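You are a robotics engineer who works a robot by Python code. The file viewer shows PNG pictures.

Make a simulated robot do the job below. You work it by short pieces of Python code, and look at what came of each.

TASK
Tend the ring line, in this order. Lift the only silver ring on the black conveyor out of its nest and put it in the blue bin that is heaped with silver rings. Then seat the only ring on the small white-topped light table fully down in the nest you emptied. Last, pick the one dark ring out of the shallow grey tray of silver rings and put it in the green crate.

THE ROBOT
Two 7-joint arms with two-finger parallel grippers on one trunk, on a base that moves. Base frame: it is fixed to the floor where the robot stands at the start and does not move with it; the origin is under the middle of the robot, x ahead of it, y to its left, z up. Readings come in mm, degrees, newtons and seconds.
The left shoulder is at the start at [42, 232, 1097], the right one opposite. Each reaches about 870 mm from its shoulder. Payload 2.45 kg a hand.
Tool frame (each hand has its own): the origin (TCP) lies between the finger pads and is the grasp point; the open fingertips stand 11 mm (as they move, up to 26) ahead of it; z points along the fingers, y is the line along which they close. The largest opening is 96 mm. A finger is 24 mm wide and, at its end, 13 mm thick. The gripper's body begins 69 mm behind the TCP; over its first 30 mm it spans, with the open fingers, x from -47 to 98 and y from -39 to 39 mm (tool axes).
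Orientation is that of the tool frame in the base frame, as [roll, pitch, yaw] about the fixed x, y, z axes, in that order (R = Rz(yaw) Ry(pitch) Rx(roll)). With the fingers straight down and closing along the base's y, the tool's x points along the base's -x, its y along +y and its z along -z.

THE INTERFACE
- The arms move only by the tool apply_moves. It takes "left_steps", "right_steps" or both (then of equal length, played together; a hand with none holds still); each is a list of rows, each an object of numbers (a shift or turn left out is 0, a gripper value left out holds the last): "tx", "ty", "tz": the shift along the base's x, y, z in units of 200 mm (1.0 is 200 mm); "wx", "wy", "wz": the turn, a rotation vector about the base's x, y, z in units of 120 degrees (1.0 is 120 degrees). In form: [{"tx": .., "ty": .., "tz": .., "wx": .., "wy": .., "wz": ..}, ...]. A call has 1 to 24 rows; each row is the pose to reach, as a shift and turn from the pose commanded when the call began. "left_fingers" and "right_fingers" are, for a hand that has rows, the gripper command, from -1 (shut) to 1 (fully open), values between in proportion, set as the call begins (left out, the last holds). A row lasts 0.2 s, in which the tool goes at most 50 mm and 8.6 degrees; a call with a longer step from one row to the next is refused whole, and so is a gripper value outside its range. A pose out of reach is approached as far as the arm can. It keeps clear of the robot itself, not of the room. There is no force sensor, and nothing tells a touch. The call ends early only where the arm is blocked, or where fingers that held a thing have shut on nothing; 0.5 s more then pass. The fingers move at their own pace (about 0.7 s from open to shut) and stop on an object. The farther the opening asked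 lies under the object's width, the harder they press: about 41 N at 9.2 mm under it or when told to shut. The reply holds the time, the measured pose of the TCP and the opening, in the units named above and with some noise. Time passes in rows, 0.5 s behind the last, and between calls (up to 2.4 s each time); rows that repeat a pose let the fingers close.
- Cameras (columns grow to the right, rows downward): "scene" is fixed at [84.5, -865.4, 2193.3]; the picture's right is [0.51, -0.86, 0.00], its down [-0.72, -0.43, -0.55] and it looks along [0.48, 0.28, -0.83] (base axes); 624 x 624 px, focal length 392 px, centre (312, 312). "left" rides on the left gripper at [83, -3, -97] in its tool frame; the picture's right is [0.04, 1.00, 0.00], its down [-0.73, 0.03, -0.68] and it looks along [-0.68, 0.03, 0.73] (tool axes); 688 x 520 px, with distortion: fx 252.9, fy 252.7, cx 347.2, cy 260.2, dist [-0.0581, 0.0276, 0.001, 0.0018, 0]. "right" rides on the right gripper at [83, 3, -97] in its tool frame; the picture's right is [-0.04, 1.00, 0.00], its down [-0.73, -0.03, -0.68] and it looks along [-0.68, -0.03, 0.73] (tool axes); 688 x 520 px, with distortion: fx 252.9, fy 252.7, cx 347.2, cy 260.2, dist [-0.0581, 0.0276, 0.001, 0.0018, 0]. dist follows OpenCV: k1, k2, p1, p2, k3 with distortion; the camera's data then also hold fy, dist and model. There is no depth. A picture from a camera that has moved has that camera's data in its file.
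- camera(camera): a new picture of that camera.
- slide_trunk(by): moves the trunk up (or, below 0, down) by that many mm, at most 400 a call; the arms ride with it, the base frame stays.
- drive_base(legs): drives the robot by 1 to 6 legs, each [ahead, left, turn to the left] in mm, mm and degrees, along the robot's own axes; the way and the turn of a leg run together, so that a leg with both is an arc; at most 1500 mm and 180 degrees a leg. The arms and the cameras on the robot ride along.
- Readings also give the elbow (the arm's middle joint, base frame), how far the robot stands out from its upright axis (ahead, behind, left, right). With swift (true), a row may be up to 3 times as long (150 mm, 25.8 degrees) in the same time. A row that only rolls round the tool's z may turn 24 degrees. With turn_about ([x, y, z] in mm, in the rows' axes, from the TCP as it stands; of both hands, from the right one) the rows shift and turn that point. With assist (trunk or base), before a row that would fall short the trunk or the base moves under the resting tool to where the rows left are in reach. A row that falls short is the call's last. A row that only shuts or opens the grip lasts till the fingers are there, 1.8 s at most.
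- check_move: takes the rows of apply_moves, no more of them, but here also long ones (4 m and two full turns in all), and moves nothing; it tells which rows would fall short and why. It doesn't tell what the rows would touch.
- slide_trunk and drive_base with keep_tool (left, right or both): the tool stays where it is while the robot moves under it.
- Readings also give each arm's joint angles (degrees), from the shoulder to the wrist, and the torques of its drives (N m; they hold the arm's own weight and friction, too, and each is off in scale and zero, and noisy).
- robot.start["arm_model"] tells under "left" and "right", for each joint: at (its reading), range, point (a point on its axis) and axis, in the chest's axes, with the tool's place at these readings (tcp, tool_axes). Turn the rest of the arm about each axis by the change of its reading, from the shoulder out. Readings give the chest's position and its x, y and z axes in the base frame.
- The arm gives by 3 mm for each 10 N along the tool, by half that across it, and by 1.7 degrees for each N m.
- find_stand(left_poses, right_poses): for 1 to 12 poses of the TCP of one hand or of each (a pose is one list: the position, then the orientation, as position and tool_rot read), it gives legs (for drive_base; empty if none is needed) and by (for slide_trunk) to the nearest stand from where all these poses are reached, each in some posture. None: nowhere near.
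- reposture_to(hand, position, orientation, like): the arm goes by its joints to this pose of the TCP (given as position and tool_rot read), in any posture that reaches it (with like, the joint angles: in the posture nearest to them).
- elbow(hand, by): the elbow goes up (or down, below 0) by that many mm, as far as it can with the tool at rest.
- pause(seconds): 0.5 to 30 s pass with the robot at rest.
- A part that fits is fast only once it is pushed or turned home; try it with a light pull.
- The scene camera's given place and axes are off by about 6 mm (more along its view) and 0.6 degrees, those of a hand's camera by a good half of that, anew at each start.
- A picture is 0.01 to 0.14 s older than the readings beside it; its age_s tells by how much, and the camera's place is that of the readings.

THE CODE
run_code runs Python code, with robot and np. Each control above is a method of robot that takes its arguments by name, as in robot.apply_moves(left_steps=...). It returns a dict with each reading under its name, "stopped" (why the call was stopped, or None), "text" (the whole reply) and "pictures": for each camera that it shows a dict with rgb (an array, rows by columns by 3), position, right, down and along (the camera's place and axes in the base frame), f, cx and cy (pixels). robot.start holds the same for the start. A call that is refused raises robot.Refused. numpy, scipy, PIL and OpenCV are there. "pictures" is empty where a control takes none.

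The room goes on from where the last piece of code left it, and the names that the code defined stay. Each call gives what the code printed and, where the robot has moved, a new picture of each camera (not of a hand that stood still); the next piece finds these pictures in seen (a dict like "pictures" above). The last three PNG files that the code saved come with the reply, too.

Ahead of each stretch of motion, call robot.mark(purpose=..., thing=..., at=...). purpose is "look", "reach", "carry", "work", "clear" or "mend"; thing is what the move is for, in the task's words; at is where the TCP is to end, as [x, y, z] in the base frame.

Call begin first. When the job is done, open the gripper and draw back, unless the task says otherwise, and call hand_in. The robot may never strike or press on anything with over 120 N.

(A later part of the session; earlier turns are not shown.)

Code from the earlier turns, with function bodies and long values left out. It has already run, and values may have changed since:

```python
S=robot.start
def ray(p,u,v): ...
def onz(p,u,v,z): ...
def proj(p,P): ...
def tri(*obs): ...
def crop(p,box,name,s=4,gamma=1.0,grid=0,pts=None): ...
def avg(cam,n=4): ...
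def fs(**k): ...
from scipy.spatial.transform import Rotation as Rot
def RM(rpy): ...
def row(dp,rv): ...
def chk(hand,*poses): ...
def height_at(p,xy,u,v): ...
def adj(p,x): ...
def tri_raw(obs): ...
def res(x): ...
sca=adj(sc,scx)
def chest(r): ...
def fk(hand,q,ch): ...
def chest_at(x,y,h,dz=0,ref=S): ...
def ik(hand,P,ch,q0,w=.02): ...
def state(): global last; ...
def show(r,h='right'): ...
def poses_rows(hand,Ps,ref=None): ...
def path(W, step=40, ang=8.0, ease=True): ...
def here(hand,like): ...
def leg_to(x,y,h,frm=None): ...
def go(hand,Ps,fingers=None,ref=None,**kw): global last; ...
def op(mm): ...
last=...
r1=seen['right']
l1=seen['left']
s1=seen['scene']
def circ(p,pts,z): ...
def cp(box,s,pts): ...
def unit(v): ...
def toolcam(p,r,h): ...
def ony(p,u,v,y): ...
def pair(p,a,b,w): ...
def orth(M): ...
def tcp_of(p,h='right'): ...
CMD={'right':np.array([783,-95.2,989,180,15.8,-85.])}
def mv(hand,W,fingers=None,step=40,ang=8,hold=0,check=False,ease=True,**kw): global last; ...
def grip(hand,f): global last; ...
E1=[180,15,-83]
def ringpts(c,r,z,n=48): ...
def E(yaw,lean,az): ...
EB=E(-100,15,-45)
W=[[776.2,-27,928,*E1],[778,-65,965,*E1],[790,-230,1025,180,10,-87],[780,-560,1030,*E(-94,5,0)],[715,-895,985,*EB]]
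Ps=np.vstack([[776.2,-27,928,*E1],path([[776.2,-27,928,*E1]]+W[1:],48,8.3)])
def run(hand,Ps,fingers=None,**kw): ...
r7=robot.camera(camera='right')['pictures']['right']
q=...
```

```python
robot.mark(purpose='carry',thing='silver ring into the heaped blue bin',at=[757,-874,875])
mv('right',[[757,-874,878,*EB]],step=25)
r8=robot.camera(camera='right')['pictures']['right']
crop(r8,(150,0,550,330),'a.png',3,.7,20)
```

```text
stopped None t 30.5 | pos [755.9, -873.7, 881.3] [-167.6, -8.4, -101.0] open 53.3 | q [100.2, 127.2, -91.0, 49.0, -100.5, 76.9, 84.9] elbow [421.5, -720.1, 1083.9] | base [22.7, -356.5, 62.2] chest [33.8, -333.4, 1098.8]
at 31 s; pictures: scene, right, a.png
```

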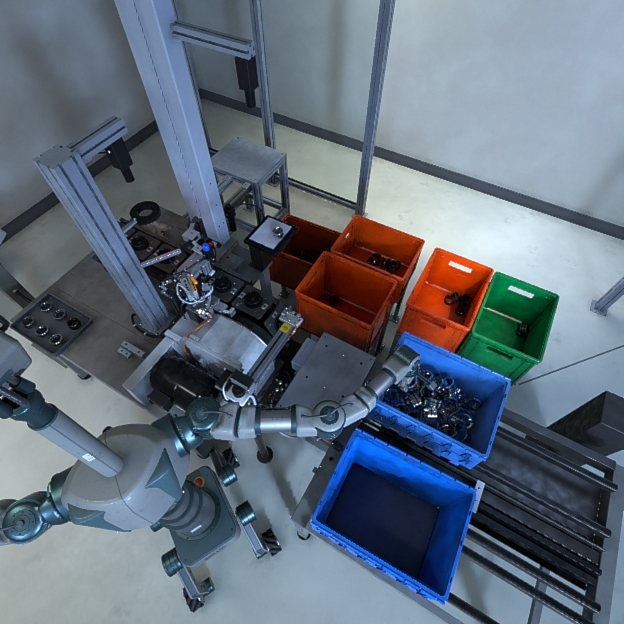

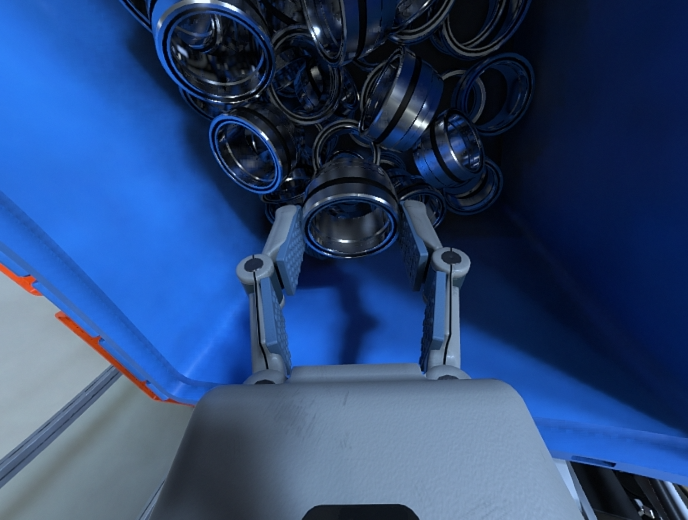

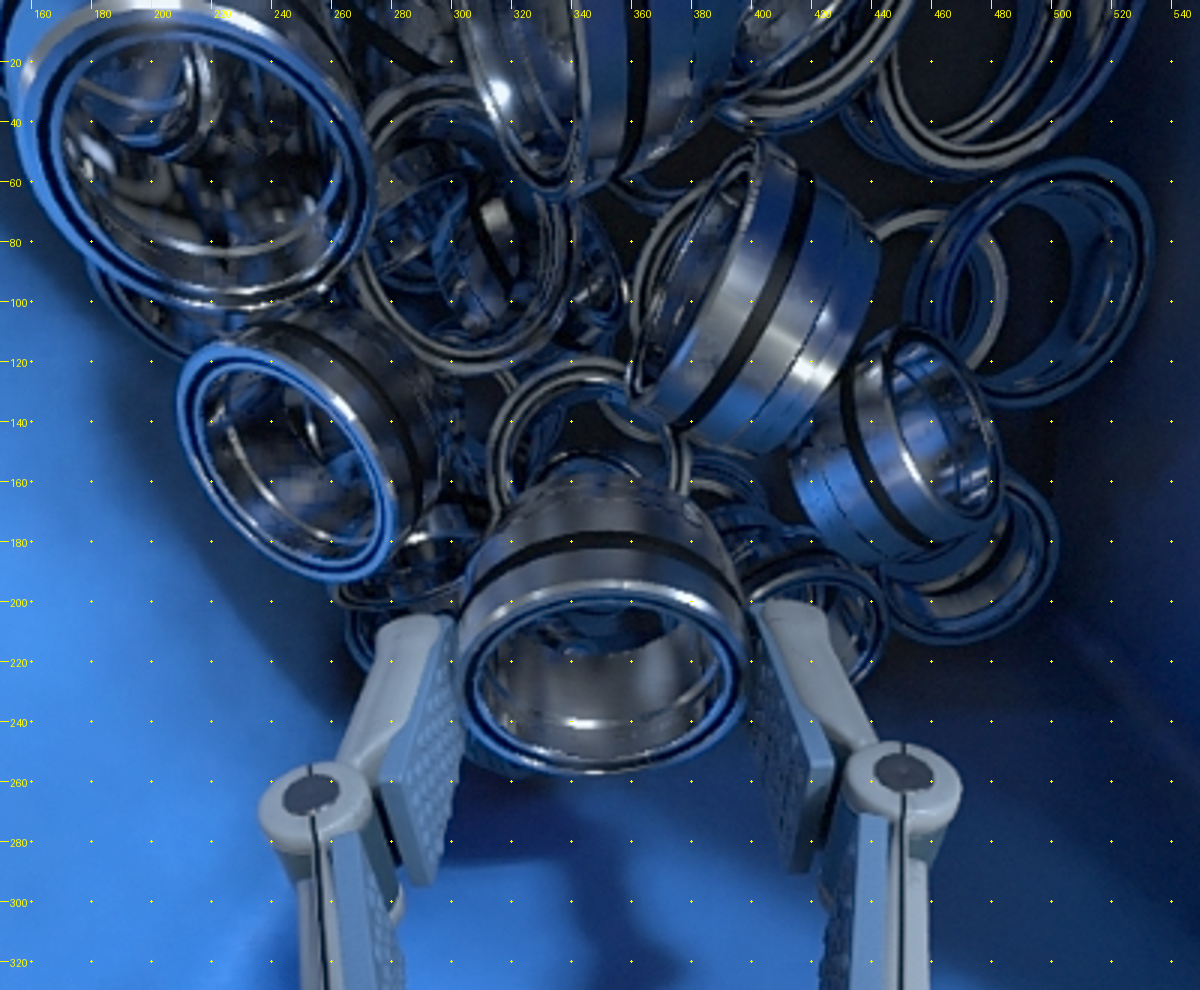

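```python
for a,b in [((314,160),(312,155)),((337,138),(346,119)),((274,162),(245,153)),((368,128),(400,98)),((344,143),(359,128)),((407,152),(462,140)),((308,141),(308,124)),((442,177),(502,182)),((404,197),(445,208)),((347,314),(608,463)),((262,110),(216,52))]:
    print(a,tri((r7,*a),(r8,*b)))
t,R=tcp_of(r8)
for pt in ([-47,0,-69],[-47,39,-99],[-47,-39,-99],[5,1,27]): print(pt,(t+R@pt).round())
crop(s1,(150,230,270,330),'a.png',8,.7,10)
crop(S['pictures']['scene'],(0,190,90,280),'b.png',10,.8,10,proj(sca,np.array(S['left_position'])+RM(S['left_tool_rot']).apply([[0,0,0],[-47,0,-69],[-47,0,-99],[83,0,-97],[-70,0,-120],[0,0,-151],[0,0,-207]])))
```

```text
(314, 160) (array([ 809.4, -906.8,  766.2]), [0.3, 0.3])
(337, 138) (array([ 770. , -929.1,  779.4]), [0.5, 0.5])
(274, 162) (array([ 826.9, -924.2,  834.5]), [1.3, 1.3])
(368, 128) (array([ 729.2, -935.1,  797.8]), [0.6, 0.6])
(344, 143) (array([ 761. , -922.3,  784.1]), [0.3, 0.3])
(407, 152) (array([ 691.3, -903.1,  789.1]), [0.3, 0.3])
(308, 141) (array([ 794.9, -932.9,  800.6]), [2.4, 2.4])
(442, 177) (array([ 651.7, -857.6,  747.8]), [0.5, 0.5])
(404, 197) (array([ 700. , -842.7,  761.9]), [0.9, 0.9])
(347, 314) (array([ 708.6, -879.4,  983.2]), [23.2, 23.2])
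(262, 110) (array([ 812.2, -972. ,  850.1]), [1.6, 1.6])
[-47, 0, -69] [ 753. -818.  940.]
[-47, 39, -99] [ 710. -806.  961.]
[-47, -39, -99] [ 785. -818.  978.]
[5, 1, 27] [ 760. -885.  855.]
at 31 s; pictures: a.png, b.png
```

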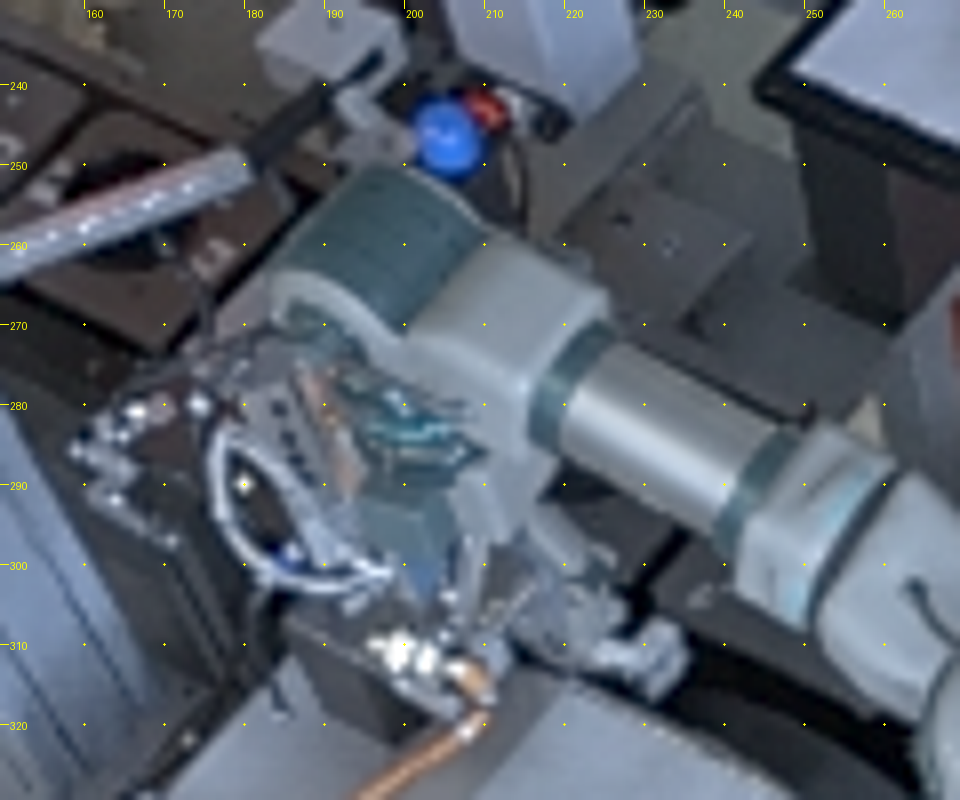

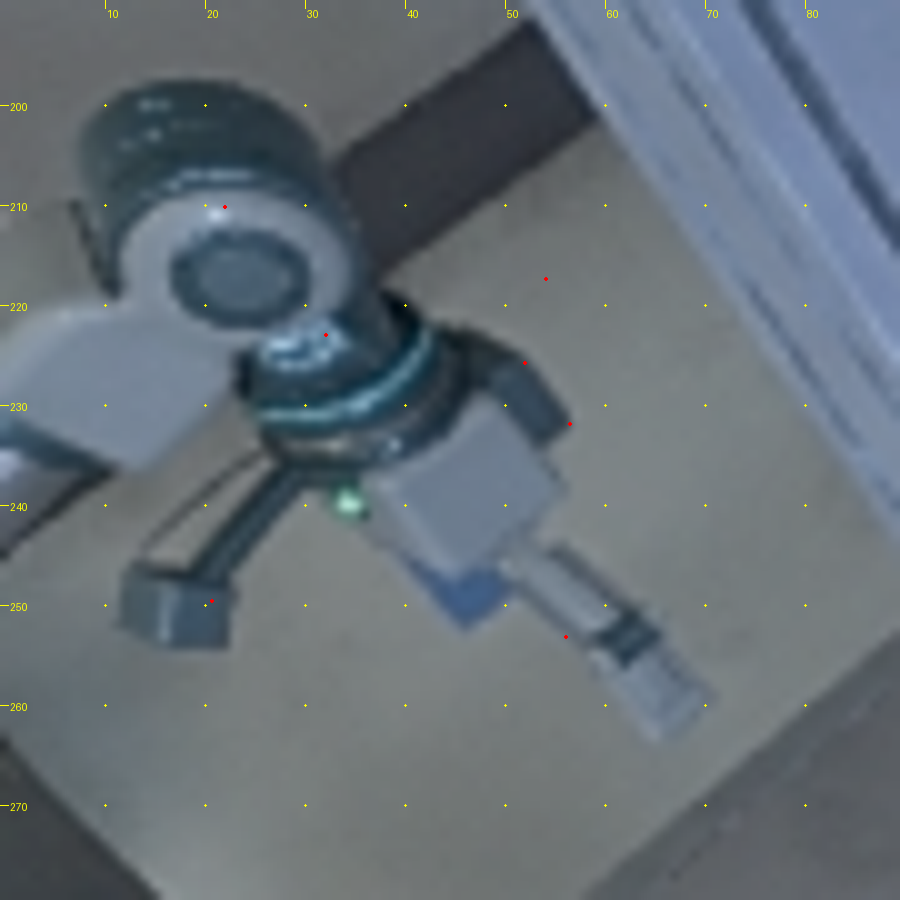

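```python
EB2=E(-100,15,-25)
mv('right',[[764,-879,834,*EB2]],step=15)
r9=robot.camera(camera='right')['pictures']['right']
robot.mark(purpose='clear',thing='silver ring in the blue bin',at=[700,-870,1000])
grip('right',op(68))
r10=robot.camera(camera='right')['pictures']['right']
crop(r9,(150,0,550,330),'a.png',2.5,.7,20)
crop(r10,(150,0,550,330),'b.png',2.5,.7,20)
```

```text
stopped None t 32.3 | pos [764.4, -880.5, 835.3] [-165.4, -3.7, -100.2] open 53.3 | q [109.4, 125.6, -95.4, 40.7, -99.7, 72.6, 77.8] elbow [430.3, -714.9, 1055.2] | base [22.7, -356.6, 62.2] chest [33.8, -333.4, 1099.0]
stopped None t 32.9 | pos [764.9, -880.6, 835.6] [-165.5, -3.8, -100.2] open 67.7 | q [109.5, 125.3, -95.5, 40.2, -99.6, 72.6, 77.6] elbow [431.3, -712.8, 1053.3] | base [22.7, -356.6, 62.2] chest [33.6, -333.3, 1099.0]
at 33 s; pictures: scene, right, a.png, b.png
```

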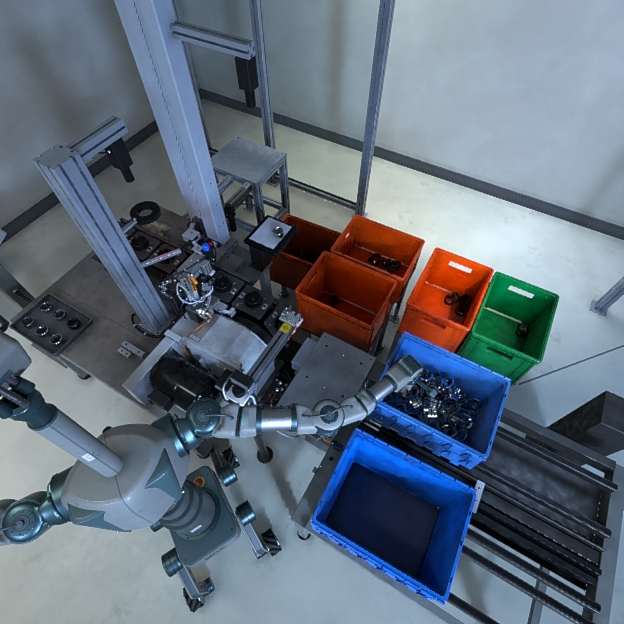

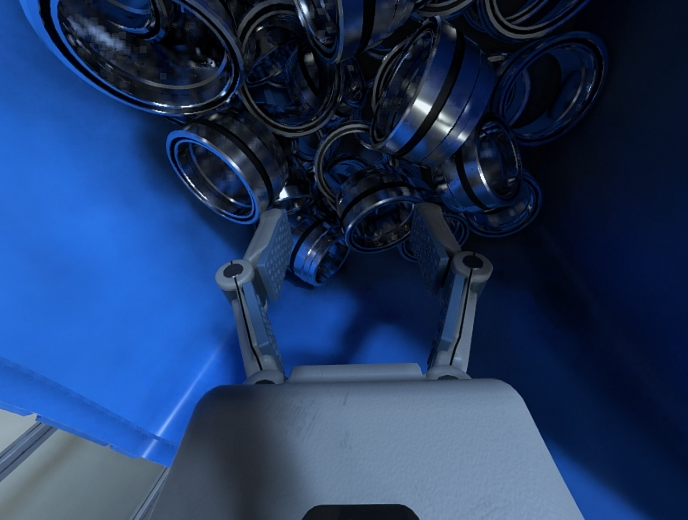

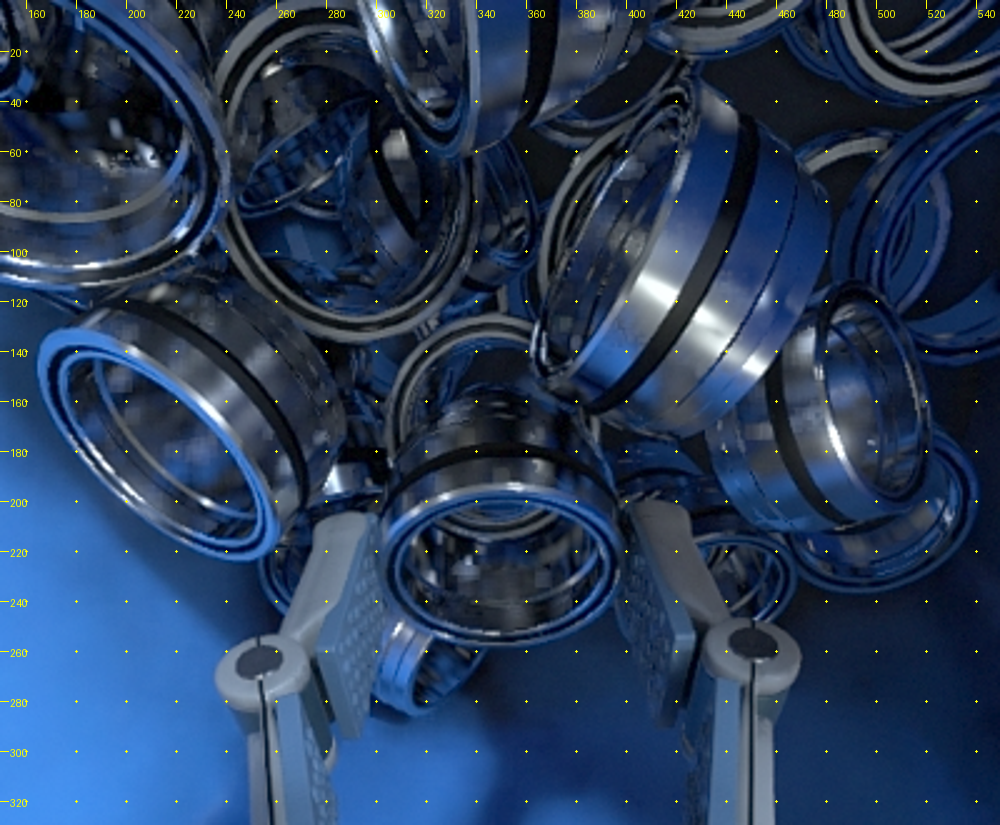

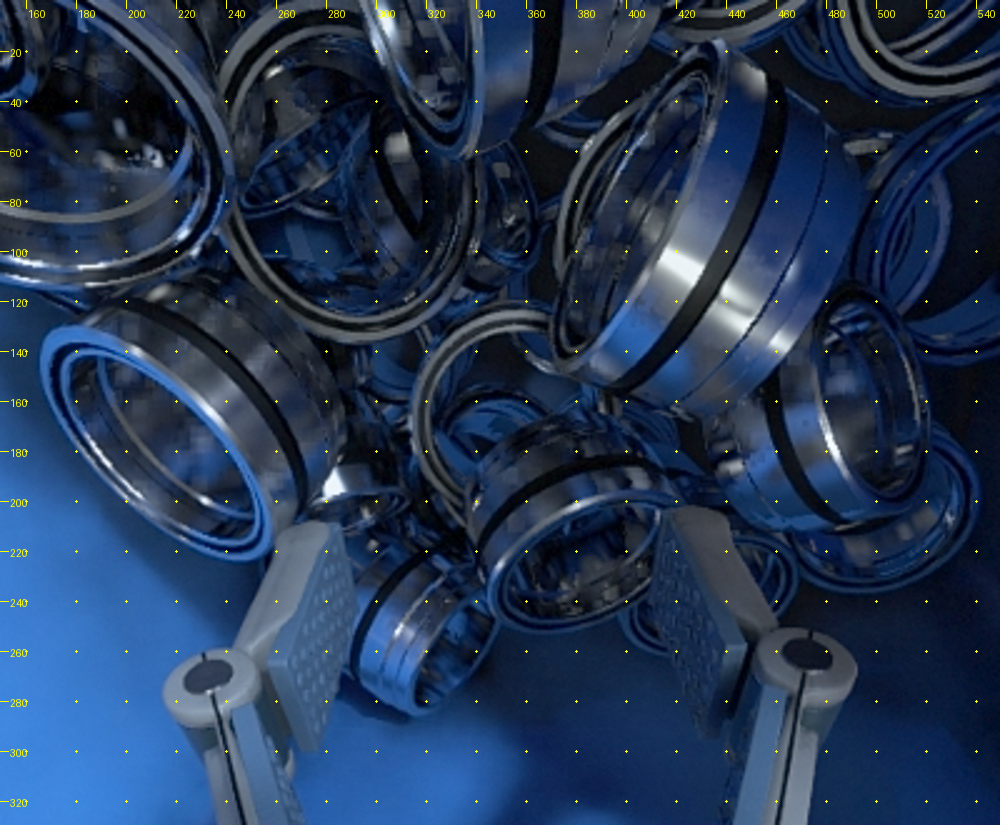

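```python
print('back wall',[onz(r1,u,v,0).round() for u,v in [(110,345),(240,350),(480,362),(590,370)]])
print('bench',[onz(l1,u,v,0).round() for u,v in [(394,295),(658,220),(370,322),(345,350)]],onz(r1,103,330,0).round())
print('scene edge',[onz(sca,u,v,0).round() for u,v in [(0,624),(200,624),(440,624),(624,624),(624,480),(624,390)]])
W=[[748,-876,905,*EB2],[725,-850,990,*E(-85,10,-25)],[660,-690,1030,180,0,-15],[570,-490,1030,180,0,65]]
Ps=path([CMD['right']]+W,45,8.4,ease=False);print(len(Ps))
q=np.array(last['right_joint angles'])
for P in list(Ps[::3])+[Ps[-1]]: q,e=ik('right',P,chest(last),q);print(np.round(P),q.round(),round(e,1),fk('right',q,chest(last))[2][3].round())
print(chk('right',*Ps[:24]))
```

```text
back wall [array([-1763.,  1749.,     0.]), array([-1669.,   533.,     0.]), array([-1601., -1855.,     0.]), array([-1635., -3166.,     0.])]
bench [array([ 120., 1635.,    0.]), array([-1445.,  1648.,     0.]), array([ 411., 1884.,    0.]), array([ 806., 2223.,    0.])] [-1488.  1675.     0.]
scene edge [array([-769.,  207.,    0.]), array([-328., -549.,    0.]), array([  204., -1461.,     0.]), array([  614., -2163.,     0.]), array([ 1258., -2089.,     0.]), array([ 1801., -2027.,     0.])]
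22
[ 754. -878.  878.  195.   -4. -100.] [ 103.  129.  -89.   49. -100.   77.   83.] 0.0 [ 413. -730. 1073.]
[ 725. -850.  990.  189.   -5.  -85.] [ 89. 132. -74.  57. -94.  92.  72.] 0.0 [ 396. -739. 1130.]
[ 699. -797. 1015.  184.   -3.  -60.] [ 87. 135. -70.  69. -90.  99.  57.] 0.0 [ 377. -746. 1140.]
[ 6.790e+02 -7.390e+02  1.027e+03  1.810e+02 -1.000e+00 -3.500e+01] [ 87. 137. -68.  80. -86. 105.  43.] 0.0 [ 369. -748. 1144.]
[ 655. -679. 1030.  180.    0.  -10.] [ 89. 138. -67.  93. -83. 107.  30.] 0.0 [ 361. -752. 1139.]
[ 629. -618. 1030.  180.    0.   15.] [ 91. 138. -66. 106. -80. 109.  18.] 0.0 [ 361. -753. 1130.]
[ 600. -555. 1030.  180.    0.   40.] [ 93. 135. -64. 117. -77. 110.   7.] 0.0 [ 375. -748. 1122.]
[ 570. -490. 1030.  180.    0.   65.] [ 94. 130. -62. 126. -73. 111.  -3.] 0.0 [ 406. -735. 1117.]
[ 570. -490. 1030.  180.    0.   65.] [ 94. 130. -62. 126. -73. 111.  -3.] 0.0 [ 406. -735. 1117.]
every row is in reach
at 33 s; pictures: scene
```

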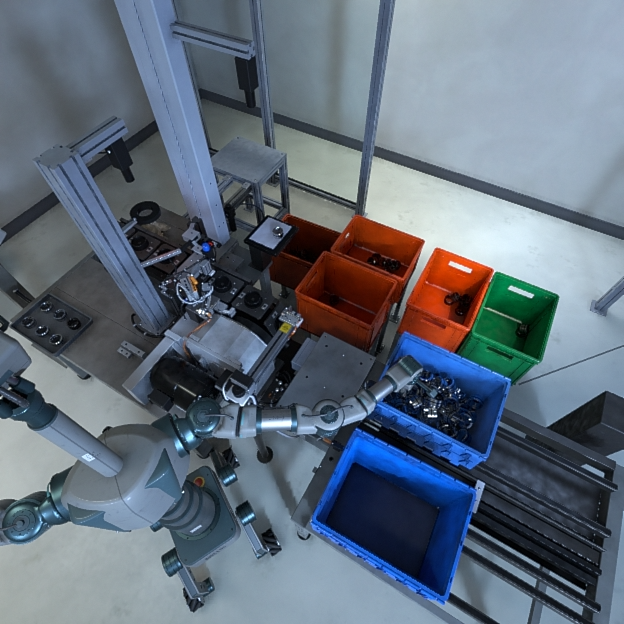

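```python
robot.mark(purpose='clear',thing='heaped blue bin',at=[570,-490,1030])
run('right',Ps,op(72))
def rebase():
    for h in('left','right'): CMD[h]=np.array(here(h,CMD.get(h,[0,0,0,180,0,180])))
def drive(stands,**kw):
    global last
    legs=[];f=last['robot x, y, heading']
    for s in stands: legs.append(leg_to(*s,frm=f));f=s
    print(legs);last=robot.drive_base(legs=legs,**kw);show(last);print(last['stands out']);rebase()
    if last['stopped']: print(last['text'][:400])
if not last['stopped']:
    r11=robot.camera(camera='right')['pictures']['right'];s11=robot.camera(camera='scene')['pictures']['scene']
    robot.mark(purpose='reach',thing='ring on the light table',at=[1200,-20,840])
    drive([(-130,-470,62),(-400,-1000,62)])
    crop(s11,(360,320,520,470),'a.png',6,.8)
```

```text
stopped None t 38.6 | pos [569.6, -489.7, 1032.1] [-180.0, 0.2, 65.1] open 71.7 | q [82.5, 135.0, -58.5, 125.3, -69.3, 101.8, -7.7] elbow [379.3, -734.0, 1167.7] | base [22.7, -356.5, 62.2] chest [35.2, -331.6, 1098.8]
[[-171.8, 81.8, -0.2], [-594.7, -10.4, 0.0]]
stopped None t 43.2 | pos [146.3, -1137.6, 1031.2] [179.9, 0.5, 64.8] open 71.7 | q [82.5, 134.9, -58.6, 125.2, -69.4, 101.7, -7.6] elbow [-42.8, -1380.1, 1162.7] | base [-405.6, -997.1, 62.1] chest [-388.3, -976.5, 1097.3]
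[510.0, 305.0, 603.0, 606.0]
at 43 s; pictures: scene, right, left, a.png
```

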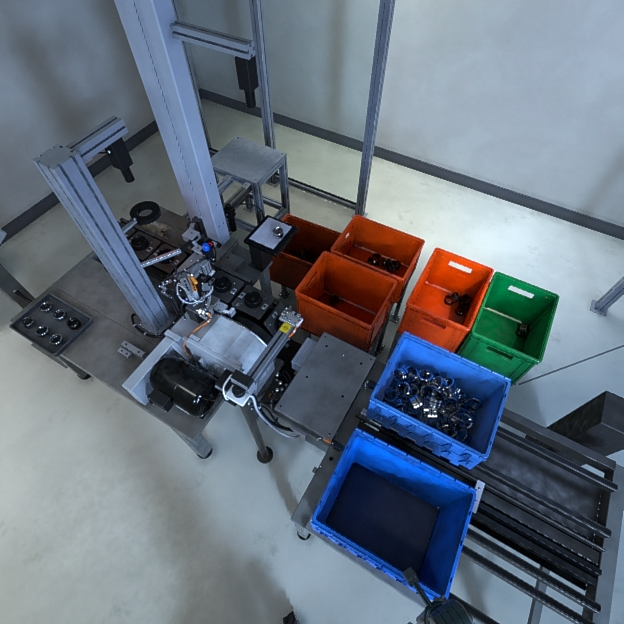

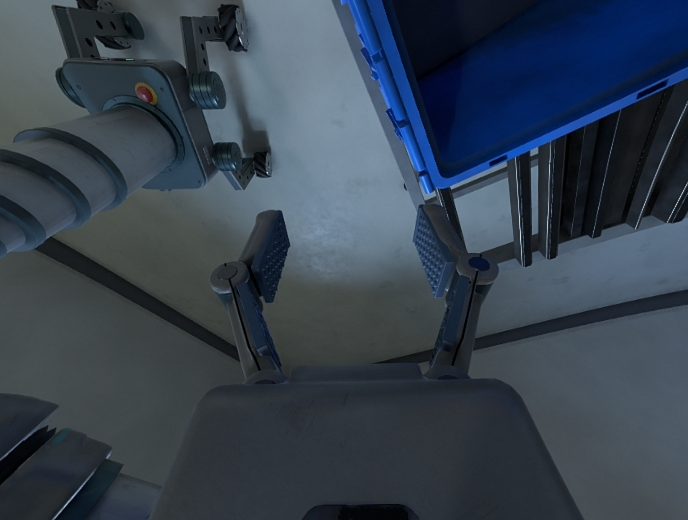

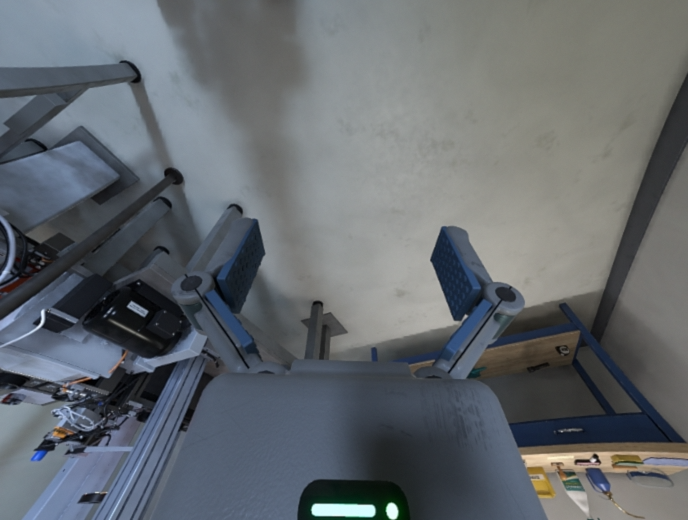

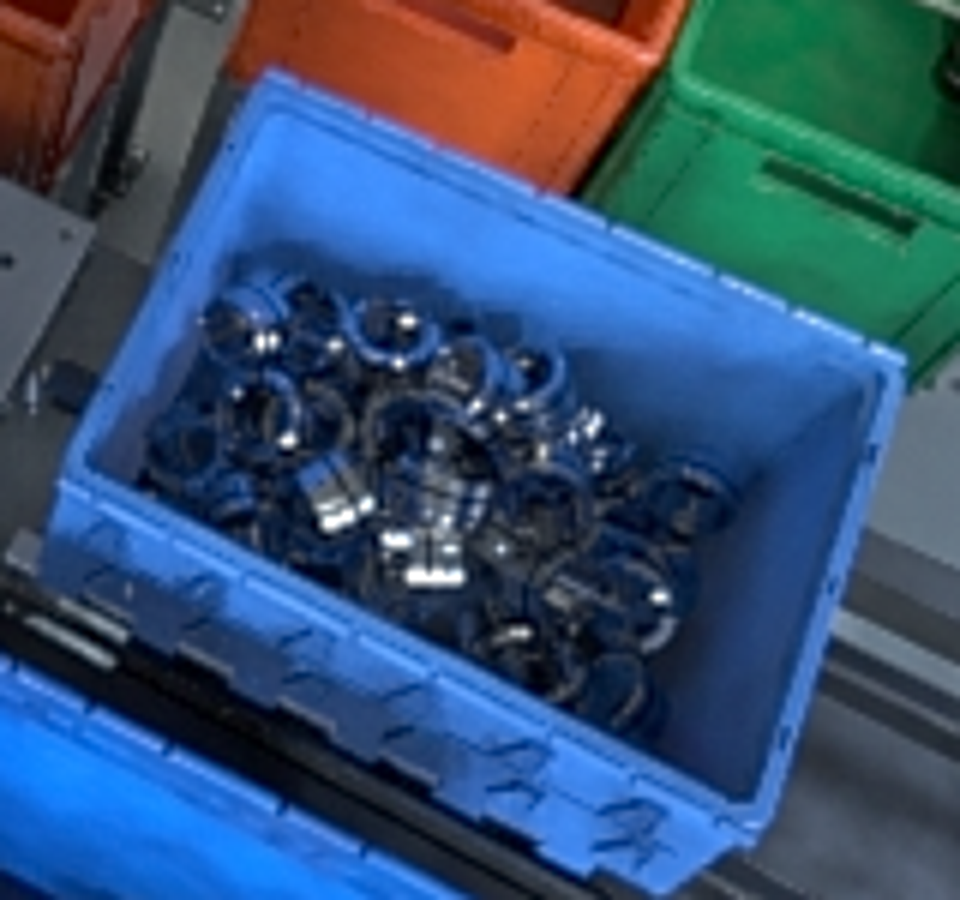

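```python
r12=seen['right'];s12=seen['scene'];l12=seen['left']
print('right wall',[onz(r12,u,v,0).round() for u,v in [(380,361),(480,338),(580,315),(686,290)]])
print('back wall',[onz(r12,u,v,0).round() for u,v in [(55,238),(150,295),(236,347)]])
print('rack end',[onz(r12,u,v,630).round() for u,v in [(525,266),(552,259),(686,215)]])
print('table leg',onz(sca,205,452,10).round(),onz(l12,235,210,10).round(),'pole',onz(sca,264.5,455,10).round(),onz(l12,174,176,10).round(),'rack leg',onz(sca,303,533,10).round(),onz(l12,130,72,10).round())
print('post',onz(sca,598,307,0).round(),onz(sca,361,214,0).round(),'box',height_at(sca,onz(sca,524,437,0)[:2],605,391))
crop(s12,(100,340,330,560),'a.png',5,.7,20)
```

```text
right wall [array([ -648., -3377.,     0.]), array([  301., -3385.,     0.]), array([ 1065., -3396.,     0.]), array([ 1658., -3349.,     0.])]
back wall [array([-1724., -1061.,     0.]), array([-1731., -1650.,     0.]), array([-1723., -2508.,     0.])]
rack end [array([  405., -1734.,   630.]), array([  474., -1739.,   630.]), array([  739., -1717.,   630.])]
table leg [ 259. -107.   10.] [250. -82.  10.] pole [ 408. -393.   10.] [ 392. -370.   10.] rack leg [ 199. -761.   10.] [ 190. -734.   10.]
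post [ 2360. -1800.     0.] [2355.   -8.    0.] box [ 1211. -1591.   698.]
at 43 s; pictures: a.png
```

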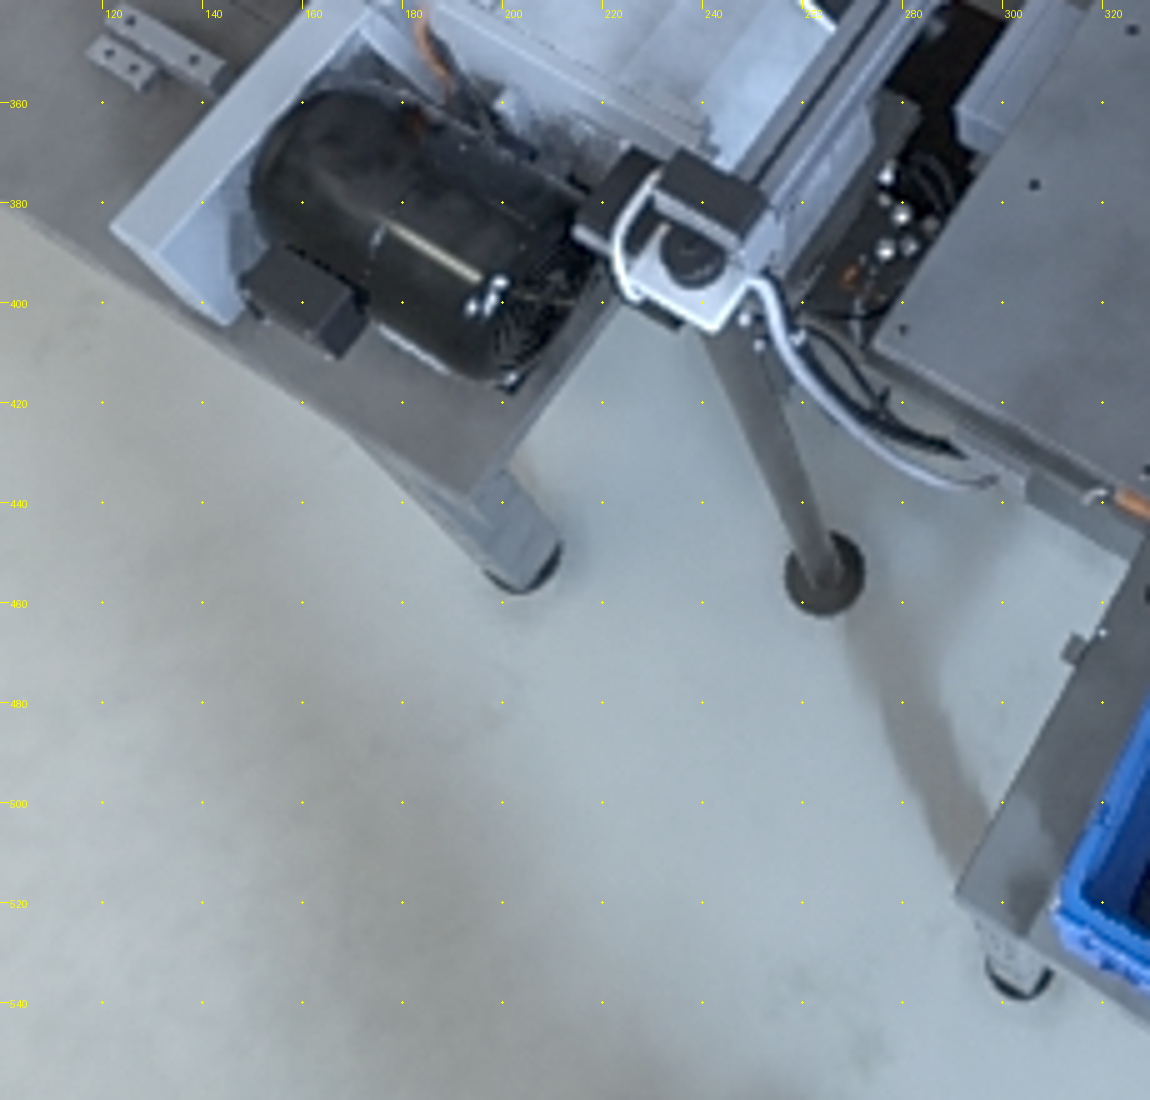

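```python
drive([(-250,-2130,66),(450,-2280,70)])
```

```text
[[-950.8, -635.8, 3.9], [123.2, -705.4, 4.0]]
stopped None t 52.4 | pos [1043.1, -2314.0, 1031.7] [-179.9, 0.3, 73.5] open 71.7 | q [82.5, 135.1, -58.1, 125.8, -69.1, 101.9, -7.2] elbow [886.5, -2584.6, 1165.2] | base [479.7, -2259.4, 70.8] chest [491.3, -2237.3, 1098.3]
[508.0, 308.0, 598.0, 608.0]
at 52 s; pictures: scene, right, left
```

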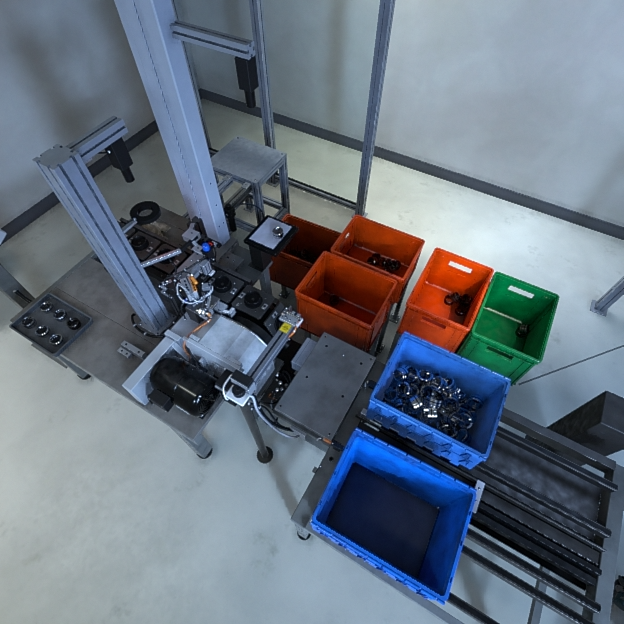

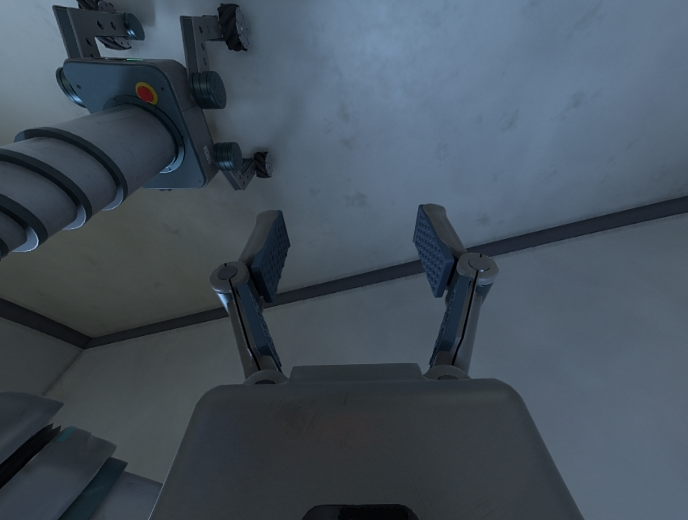

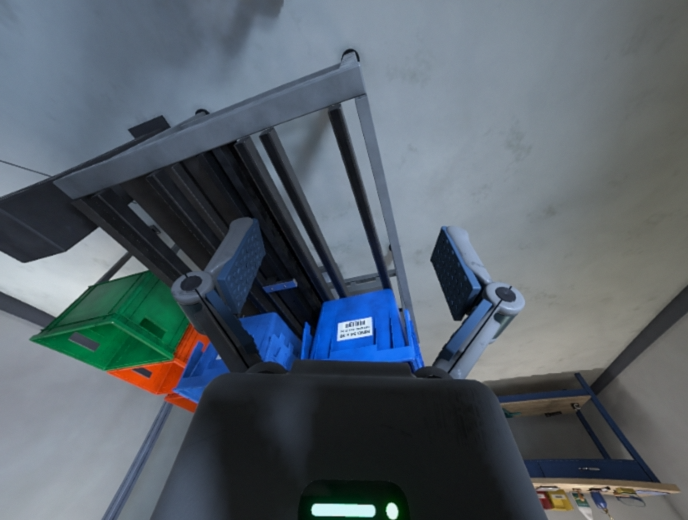

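```python
l13=seen['left'];r13=seen['right']
print('box',[onz(l13,u,v,700).round() for u,v in [(0,197),(25,262),(65,250),(0,245),(0,212)]],tri((l13,25,262),(sca,605,391)),tri((l13,66,250),(sca,598,422)))
print('rack corners',[onz(l13,u,v,620).round() for u,v in [(52,181),(358,66)]],'feet',[onz(l13,u,v,0).round() for u,v in [(350,54),(201,112),(130,130),(162,116)]])
print('green',tri((l13,30,339),(sca,558,296)),tri((l13,105,370),(sca,495,271)),tri((l13,105,370),(sca,539,363)),tri((l13,30,339),(sca,495,271)))
print('right cam floor',[onz(r13,u,v,0).round() for u,v in [(344,0),(687,0),(687,190)]])
crop(l13,(0,100,240,400),'a.png',4,.6,20)
crop(s12,(560,230,624,470),'b.png',5,.8,20)
```

```text
box [array([  993., -1729.,   700.]), array([ 1169., -1581.,   700.]), array([ 1027., -1582.,   700.]), array([ 1155., -1639.,   700.]), array([ 1039., -1704.,   700.])] (array([ 1204.4, -1583. ,   692.4]), [11.8, 11.8]) (array([ 1057.4, -1581.5,   689.7]), [10.0, 10.0])
rack corners [array([  960., -1722.,   620.]), array([  185., -1715.,   620.])] feet [array([  196., -1708.,     0.]), array([  856., -1714.,     0.]), array([ 1207., -1751.,     0.]), array([ 1027., -1753.,     0.])]
green (array([ 1572.8, -1313.6,   720. ]), [10.7, 10.7]) (array([ 1574.9, -1021.8,   719.3]), [8.6, 8.6]) (array([ 1072.5, -1279.7,   882.5]), [7.2, 7.2]) (array([ 1853.7, -1125. ,   547.4]), [98.7, 98.7])
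right cam floor [array([ 1082., -2162.,     0.]), array([ 2055., -2537.,     0.]), array([ 2442., -3320.,     0.])]
at 52 s; pictures: a.png, b.png
```

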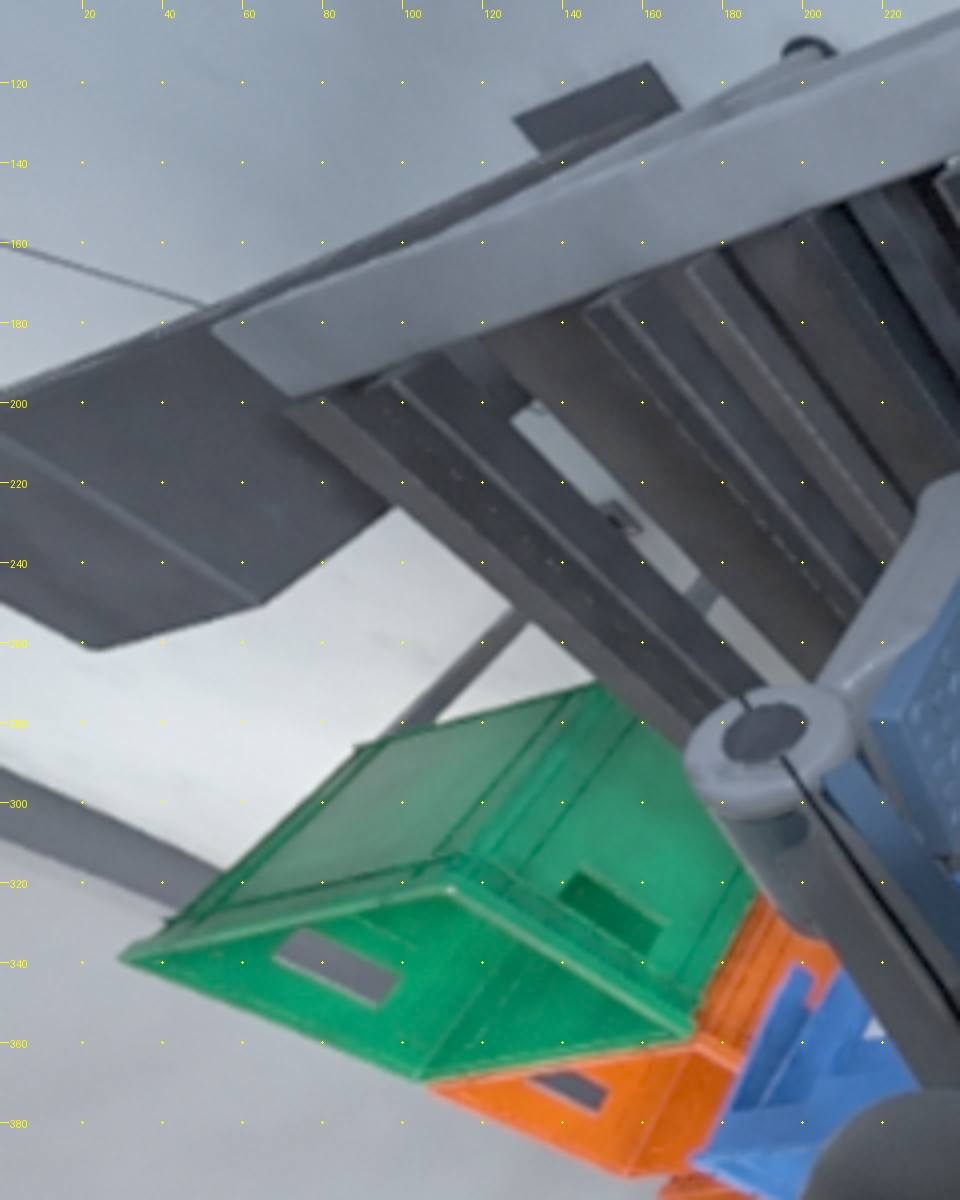

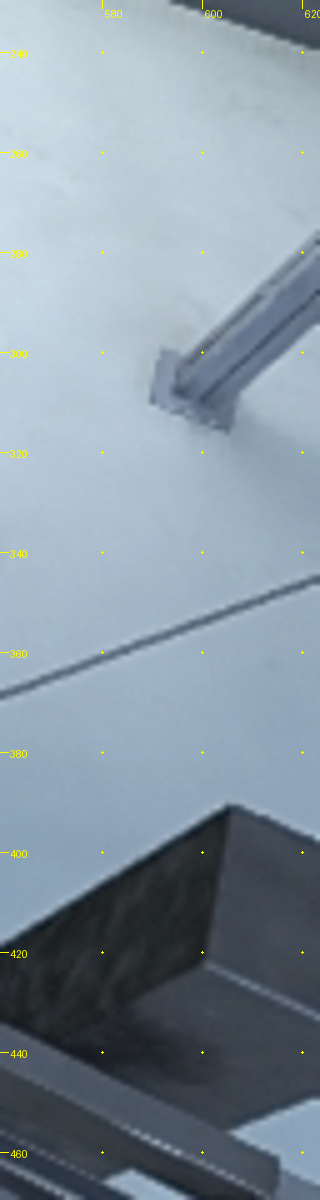

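```python
def rect(x0,x1,y0,y1,n=8):
    a=np.linspace(0,1,n);return np.r_[np.c_[x0+(x1-x0)*a,y0+0*a],np.c_[x0+(x1-x0)*a,y1+0*a],np.c_[x0+0*a,y0+(y1-y0)*a],np.c_[x1+0*a,y0+(y1-y0)*a]]
LOW=np.vstack([rect(-145,145,-130,130)]+[rect(*b)*[sx,sy] for b in [(160,279,160,228),(90,255,60,160),(45,140,130,232)] for sx in(1,-1) for sy in(1,-1)])
OB={'box':(1025,1215,-1760,-1580),'rack':(170,990,-1745,-715),'green':(1170,1580,-1325,-700),'crate2':(1000,1640,-660,-235),'crate1':(1000,1450,-235,120),'post3':(2300,2420,-1860,-1740),'post1':(2295,2415,-68,900),'stand':(1400,2060,440,900),'leg':(222,292,-138,-68),'pole':(358,450,-432,-338),'leg2':(225,305,820,920)}
HI={'post3':(2330,2390,-1830,-1770),'post1':(2325,2385,-38,900),'column':(525,620,212,315)}
def dbox(P,b): return np.hypot(np.maximum(0,np.maximum(b[0]-P[:,0],P[:,0]-b[1])),np.maximum(0,np.maximum(b[2]-P[:,1],P[:,1]-b[3])))
def R2(d): a=np.radians(d);return np.array([[np.cos(a),-np.sin(a)],[np.sin(a),np.cos(a)]])
def highpts():
    b=last['robot x, y, heading'];out=[]
    for h in('left','right'):
        p,R,f=fk(h,last[h+'_joint angles'],chest(last))
        for a,c in((f[1],f[3]),(f[3],f[5]),(f[5],p),(p,p+R@[45,0,-97])): out+=[a+(c-a)*t for t in np.linspace(0,1,5)]
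    return (np.array(out)[:,:2]-b[:2])@R2(b[2])
def clear(stands,frm=None):
    f=frm or last['robot x, y, heading'];H=highpts()
    for s in stands:
        L=leg_to(*s,frm=f);p=np.array(f[:2],float);m={}
        for i in range(60):
            p=p+R2(f[2]+L[2]*(i+.5)/60)@L[:2]/60;Rm=R2(f[2]+L[2]*(i+1)/60)
            for k,b in OB.items(): m[k]=min(m.get(k,1e9),dbox(LOW@Rm.T+p,b).min())
            for k,b in HI.items(): m['hi'+k]=min(m.get('hi'+k,1e9),dbox(H@Rm.T+p,b).min()-110)
        print(s,L,{k:int(v) for k,v in m.items() if v<200});f=s
print('LT ring',onz(sca,277.3,230,828))
clear([(1600,-2150,125),(1990,-1480,175),(1985,-620,180),(1955,-180,202)])
clear([(1600,-2150,125),(1975,-1400,178),(1965,-180,202)])
clear([(1600,-2150,135),(1985,-1100,180),(1965,-180,202)])
```

```text
LT ring [1191.37197165  -32.46148774  828.        ]
(1600, -2150, 125) [-47.4, -1167.8, 54.2] {'rack': 184, 'hipost3': 165}
(1990, -1480, 175) [-2.8, -800.4, 50.0] {'green': 145, 'post3': 52, 'hipost3': -1}
(1985, -620, 180) [42.5, -859.2, 5.0] {'green': 126, 'crate2': 66, 'post3': 56, 'hipost1': 74}
(1955, -180, 202) [-54.8, -440.3, 22.0] {'green': 127, 'crate2': 30, 'crate1': 160, 'post1': 84, 'hipost1': 71}
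(1600, -2150, 125) [-47.4, -1167.8, 54.2] {'rack': 184, 'hipost3': 165}
(1975, -1400, 178) [29.3, -868.7, 53.0] {'green': 121, 'post3': 64, 'hipost3': 2}
(1965, -180, 202) [-203.5, -1212.0, 24.0] {'green': 124, 'crate2': 22, 'crate1': 170, 'post3': 133, 'post1': 92, 'hipost1': 137}
(1600, -2150, 135) [-151.3, -1177.1, 64.2] {'rack': 186, 'hipost3': 158}
(1985, -1100, 180) [47.3, -1146.7, 45.0] {'green': 117, 'post3': 104, 'hipost3': 66}
(1965, -180, 202) [-156.9, -912.5, 22.0] {'green': 127, 'crate2': 23, 'crate1': 170, 'post1': 90, 'hipost1': 130}
at 52 s; pictures: none, as the robot has not moved
```

```python
ST=[(1600,-2140,138),(1990,-1000,180),(1985,-170,205)]
clear(ST)
for s in ST:
    drive([s])
    if last['stopped']: break
```

```text
(1600, -2140, 138) [-172.7, -1181.4, 67.2] {'rack': 187, 'hipost3': 161}
(1990, -1000, 180) [45.5, -1231.4, 42.0] {'green': 107, 'crate2': 132, 'post3': 122, 'hipost3': 92}
(1985, -170, 205) [-176.2, -817.9, 25.0] {'green': 132, 'crate2': 38, 'crate1': 185, 'post1': 72, 'hipost1': 117}
[[-172.7, -1181.4, 67.2]]
stopped None t 58.9 | pos [1841.4, -1597.2, 1031.3] [-180.0, 0.3, 143.6] open 71.7 | q [82.5, 135.0, -58.7, 125.2, -69.4, 101.7, -7.7] elbow [2046.1, -1834.9, 1165.4] | base [1599.7, -2110.2, 141.0] chest [1580.5, -2092.0, 1098.6]
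[509.0, 309.0, 603.0, 606.0]
[[2.7, -1199.8, 39.0]]
stopped None t 65.0 | pos [1853.9, -469.8, 1031.7] [179.8, 0.3, -177.4] open 71.7 | q [82.5, 135.0, -58.5, 125.4, -69.3, 101.8, -7.6] elbow [2162.1, -526.2, 1163.2] | base [1985.0, -1017.7, 180.0] chest [1960.6, -1017.5, 1098.0]
[509.0, 311.0, 603.0, 605.0]
[[-184.9, -834.2, 25.0]]
stopped None t 69.4 | pos [1633.0, 267.6, 1030.9] [-179.9, 0.3, -152.3] open 71.7 | q [82.4, 135.0, -58.2, 125.6, -69.2, 101.9, -7.2] elbow [1934.8, 345.6, 1166.1] | base [1985.0, -173.2, -155.1] chest [1963.5, -180.4, 1097.9]
[508.0, 315.0, 598.0, 608.0]
at 69 s; pictures: scene, right, left
```

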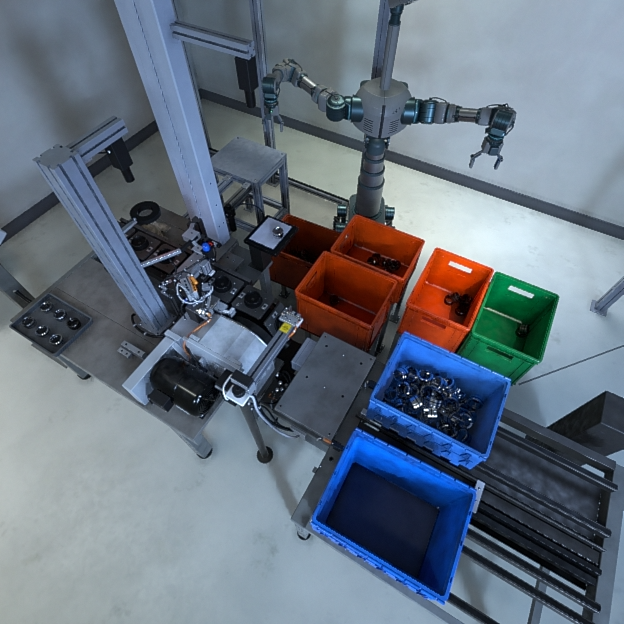

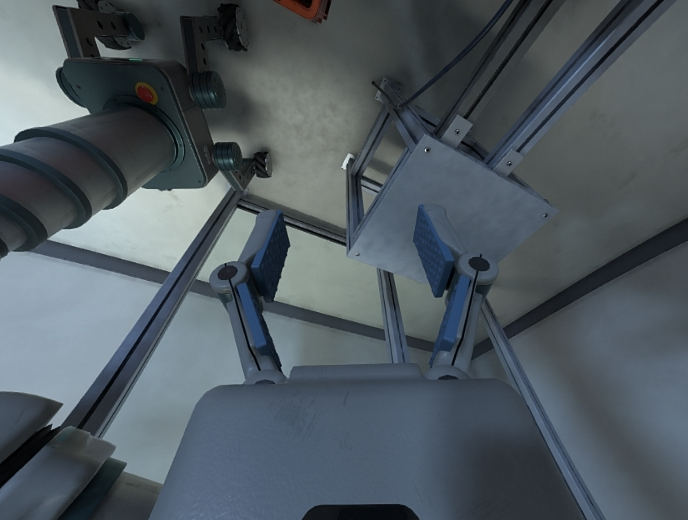

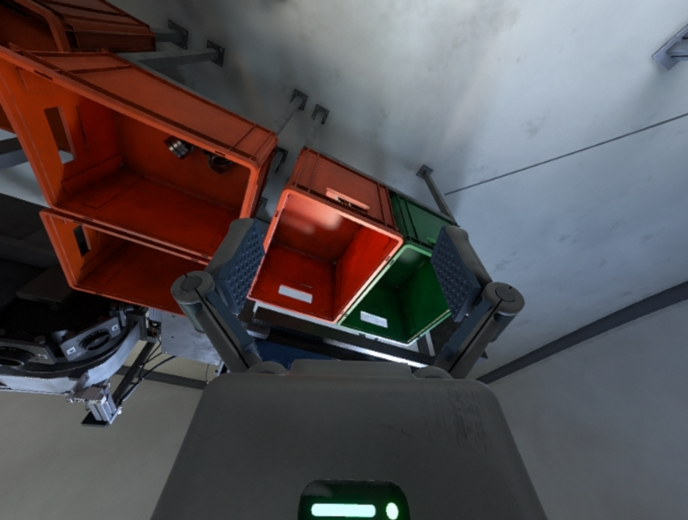

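```python
l14=seen['left'];r14=seen['right'];s14=seen['scene']
print(CMD['right'])
y0=CMD['right'][5];yl=52+360*np.floor((y0-52)/360);E2=[180,15,yl];R2m=RM(E2);print(E2)
G2=np.array([1191,-32,823.])-R2m.apply([3,1,18]);pre=G2-R2m.apply([0,0,60]);print(G2,pre)
W=[[1400,110,985,180,6,(y0+yl)/2],[*pre,*E2]]
Ps=path([CMD['right']]+W,45,8.3);print(len(Ps))
t=chk('right',*Ps,[*(G2+[-12,0,-5]),*E2]);print(t)
if t.startswith('every'):
    robot.mark(purpose='reach',thing='ring on the light table',at=[float(v) for v in G2.round()])
    run('right',Ps)
    r15=robot.camera(camera='right')['pictures']['right']
    crop(r15,(200,60,520,320),'a.png',3.5,.8,20)
```

```text
[1.6330e+03 2.6760e+02 1.0309e+03 1.8010e+02 3.0000e-01 2.0770e+02]
[180, 15, np.float64(52.0)]
[1191.29614776  -29.99667891  841.16312201] [1200.85684267  -17.75954746  899.11867159]
20
every row is in reach
stopped None t 73.8 | pos [1202.3, -20.4, 897.6] [179.6, 14.8, 52.2] open 71.7 | q [77.0, 47.6, -48.0, 55.9, -109.8, 91.0, 153.8] elbow [1529.1, 129.6, 1035.5] | base [1985.1, -173.7, -155.1] chest [1962.7, -187.6, 1098.5]
at 74 s; pictures: scene, right, a.png
```

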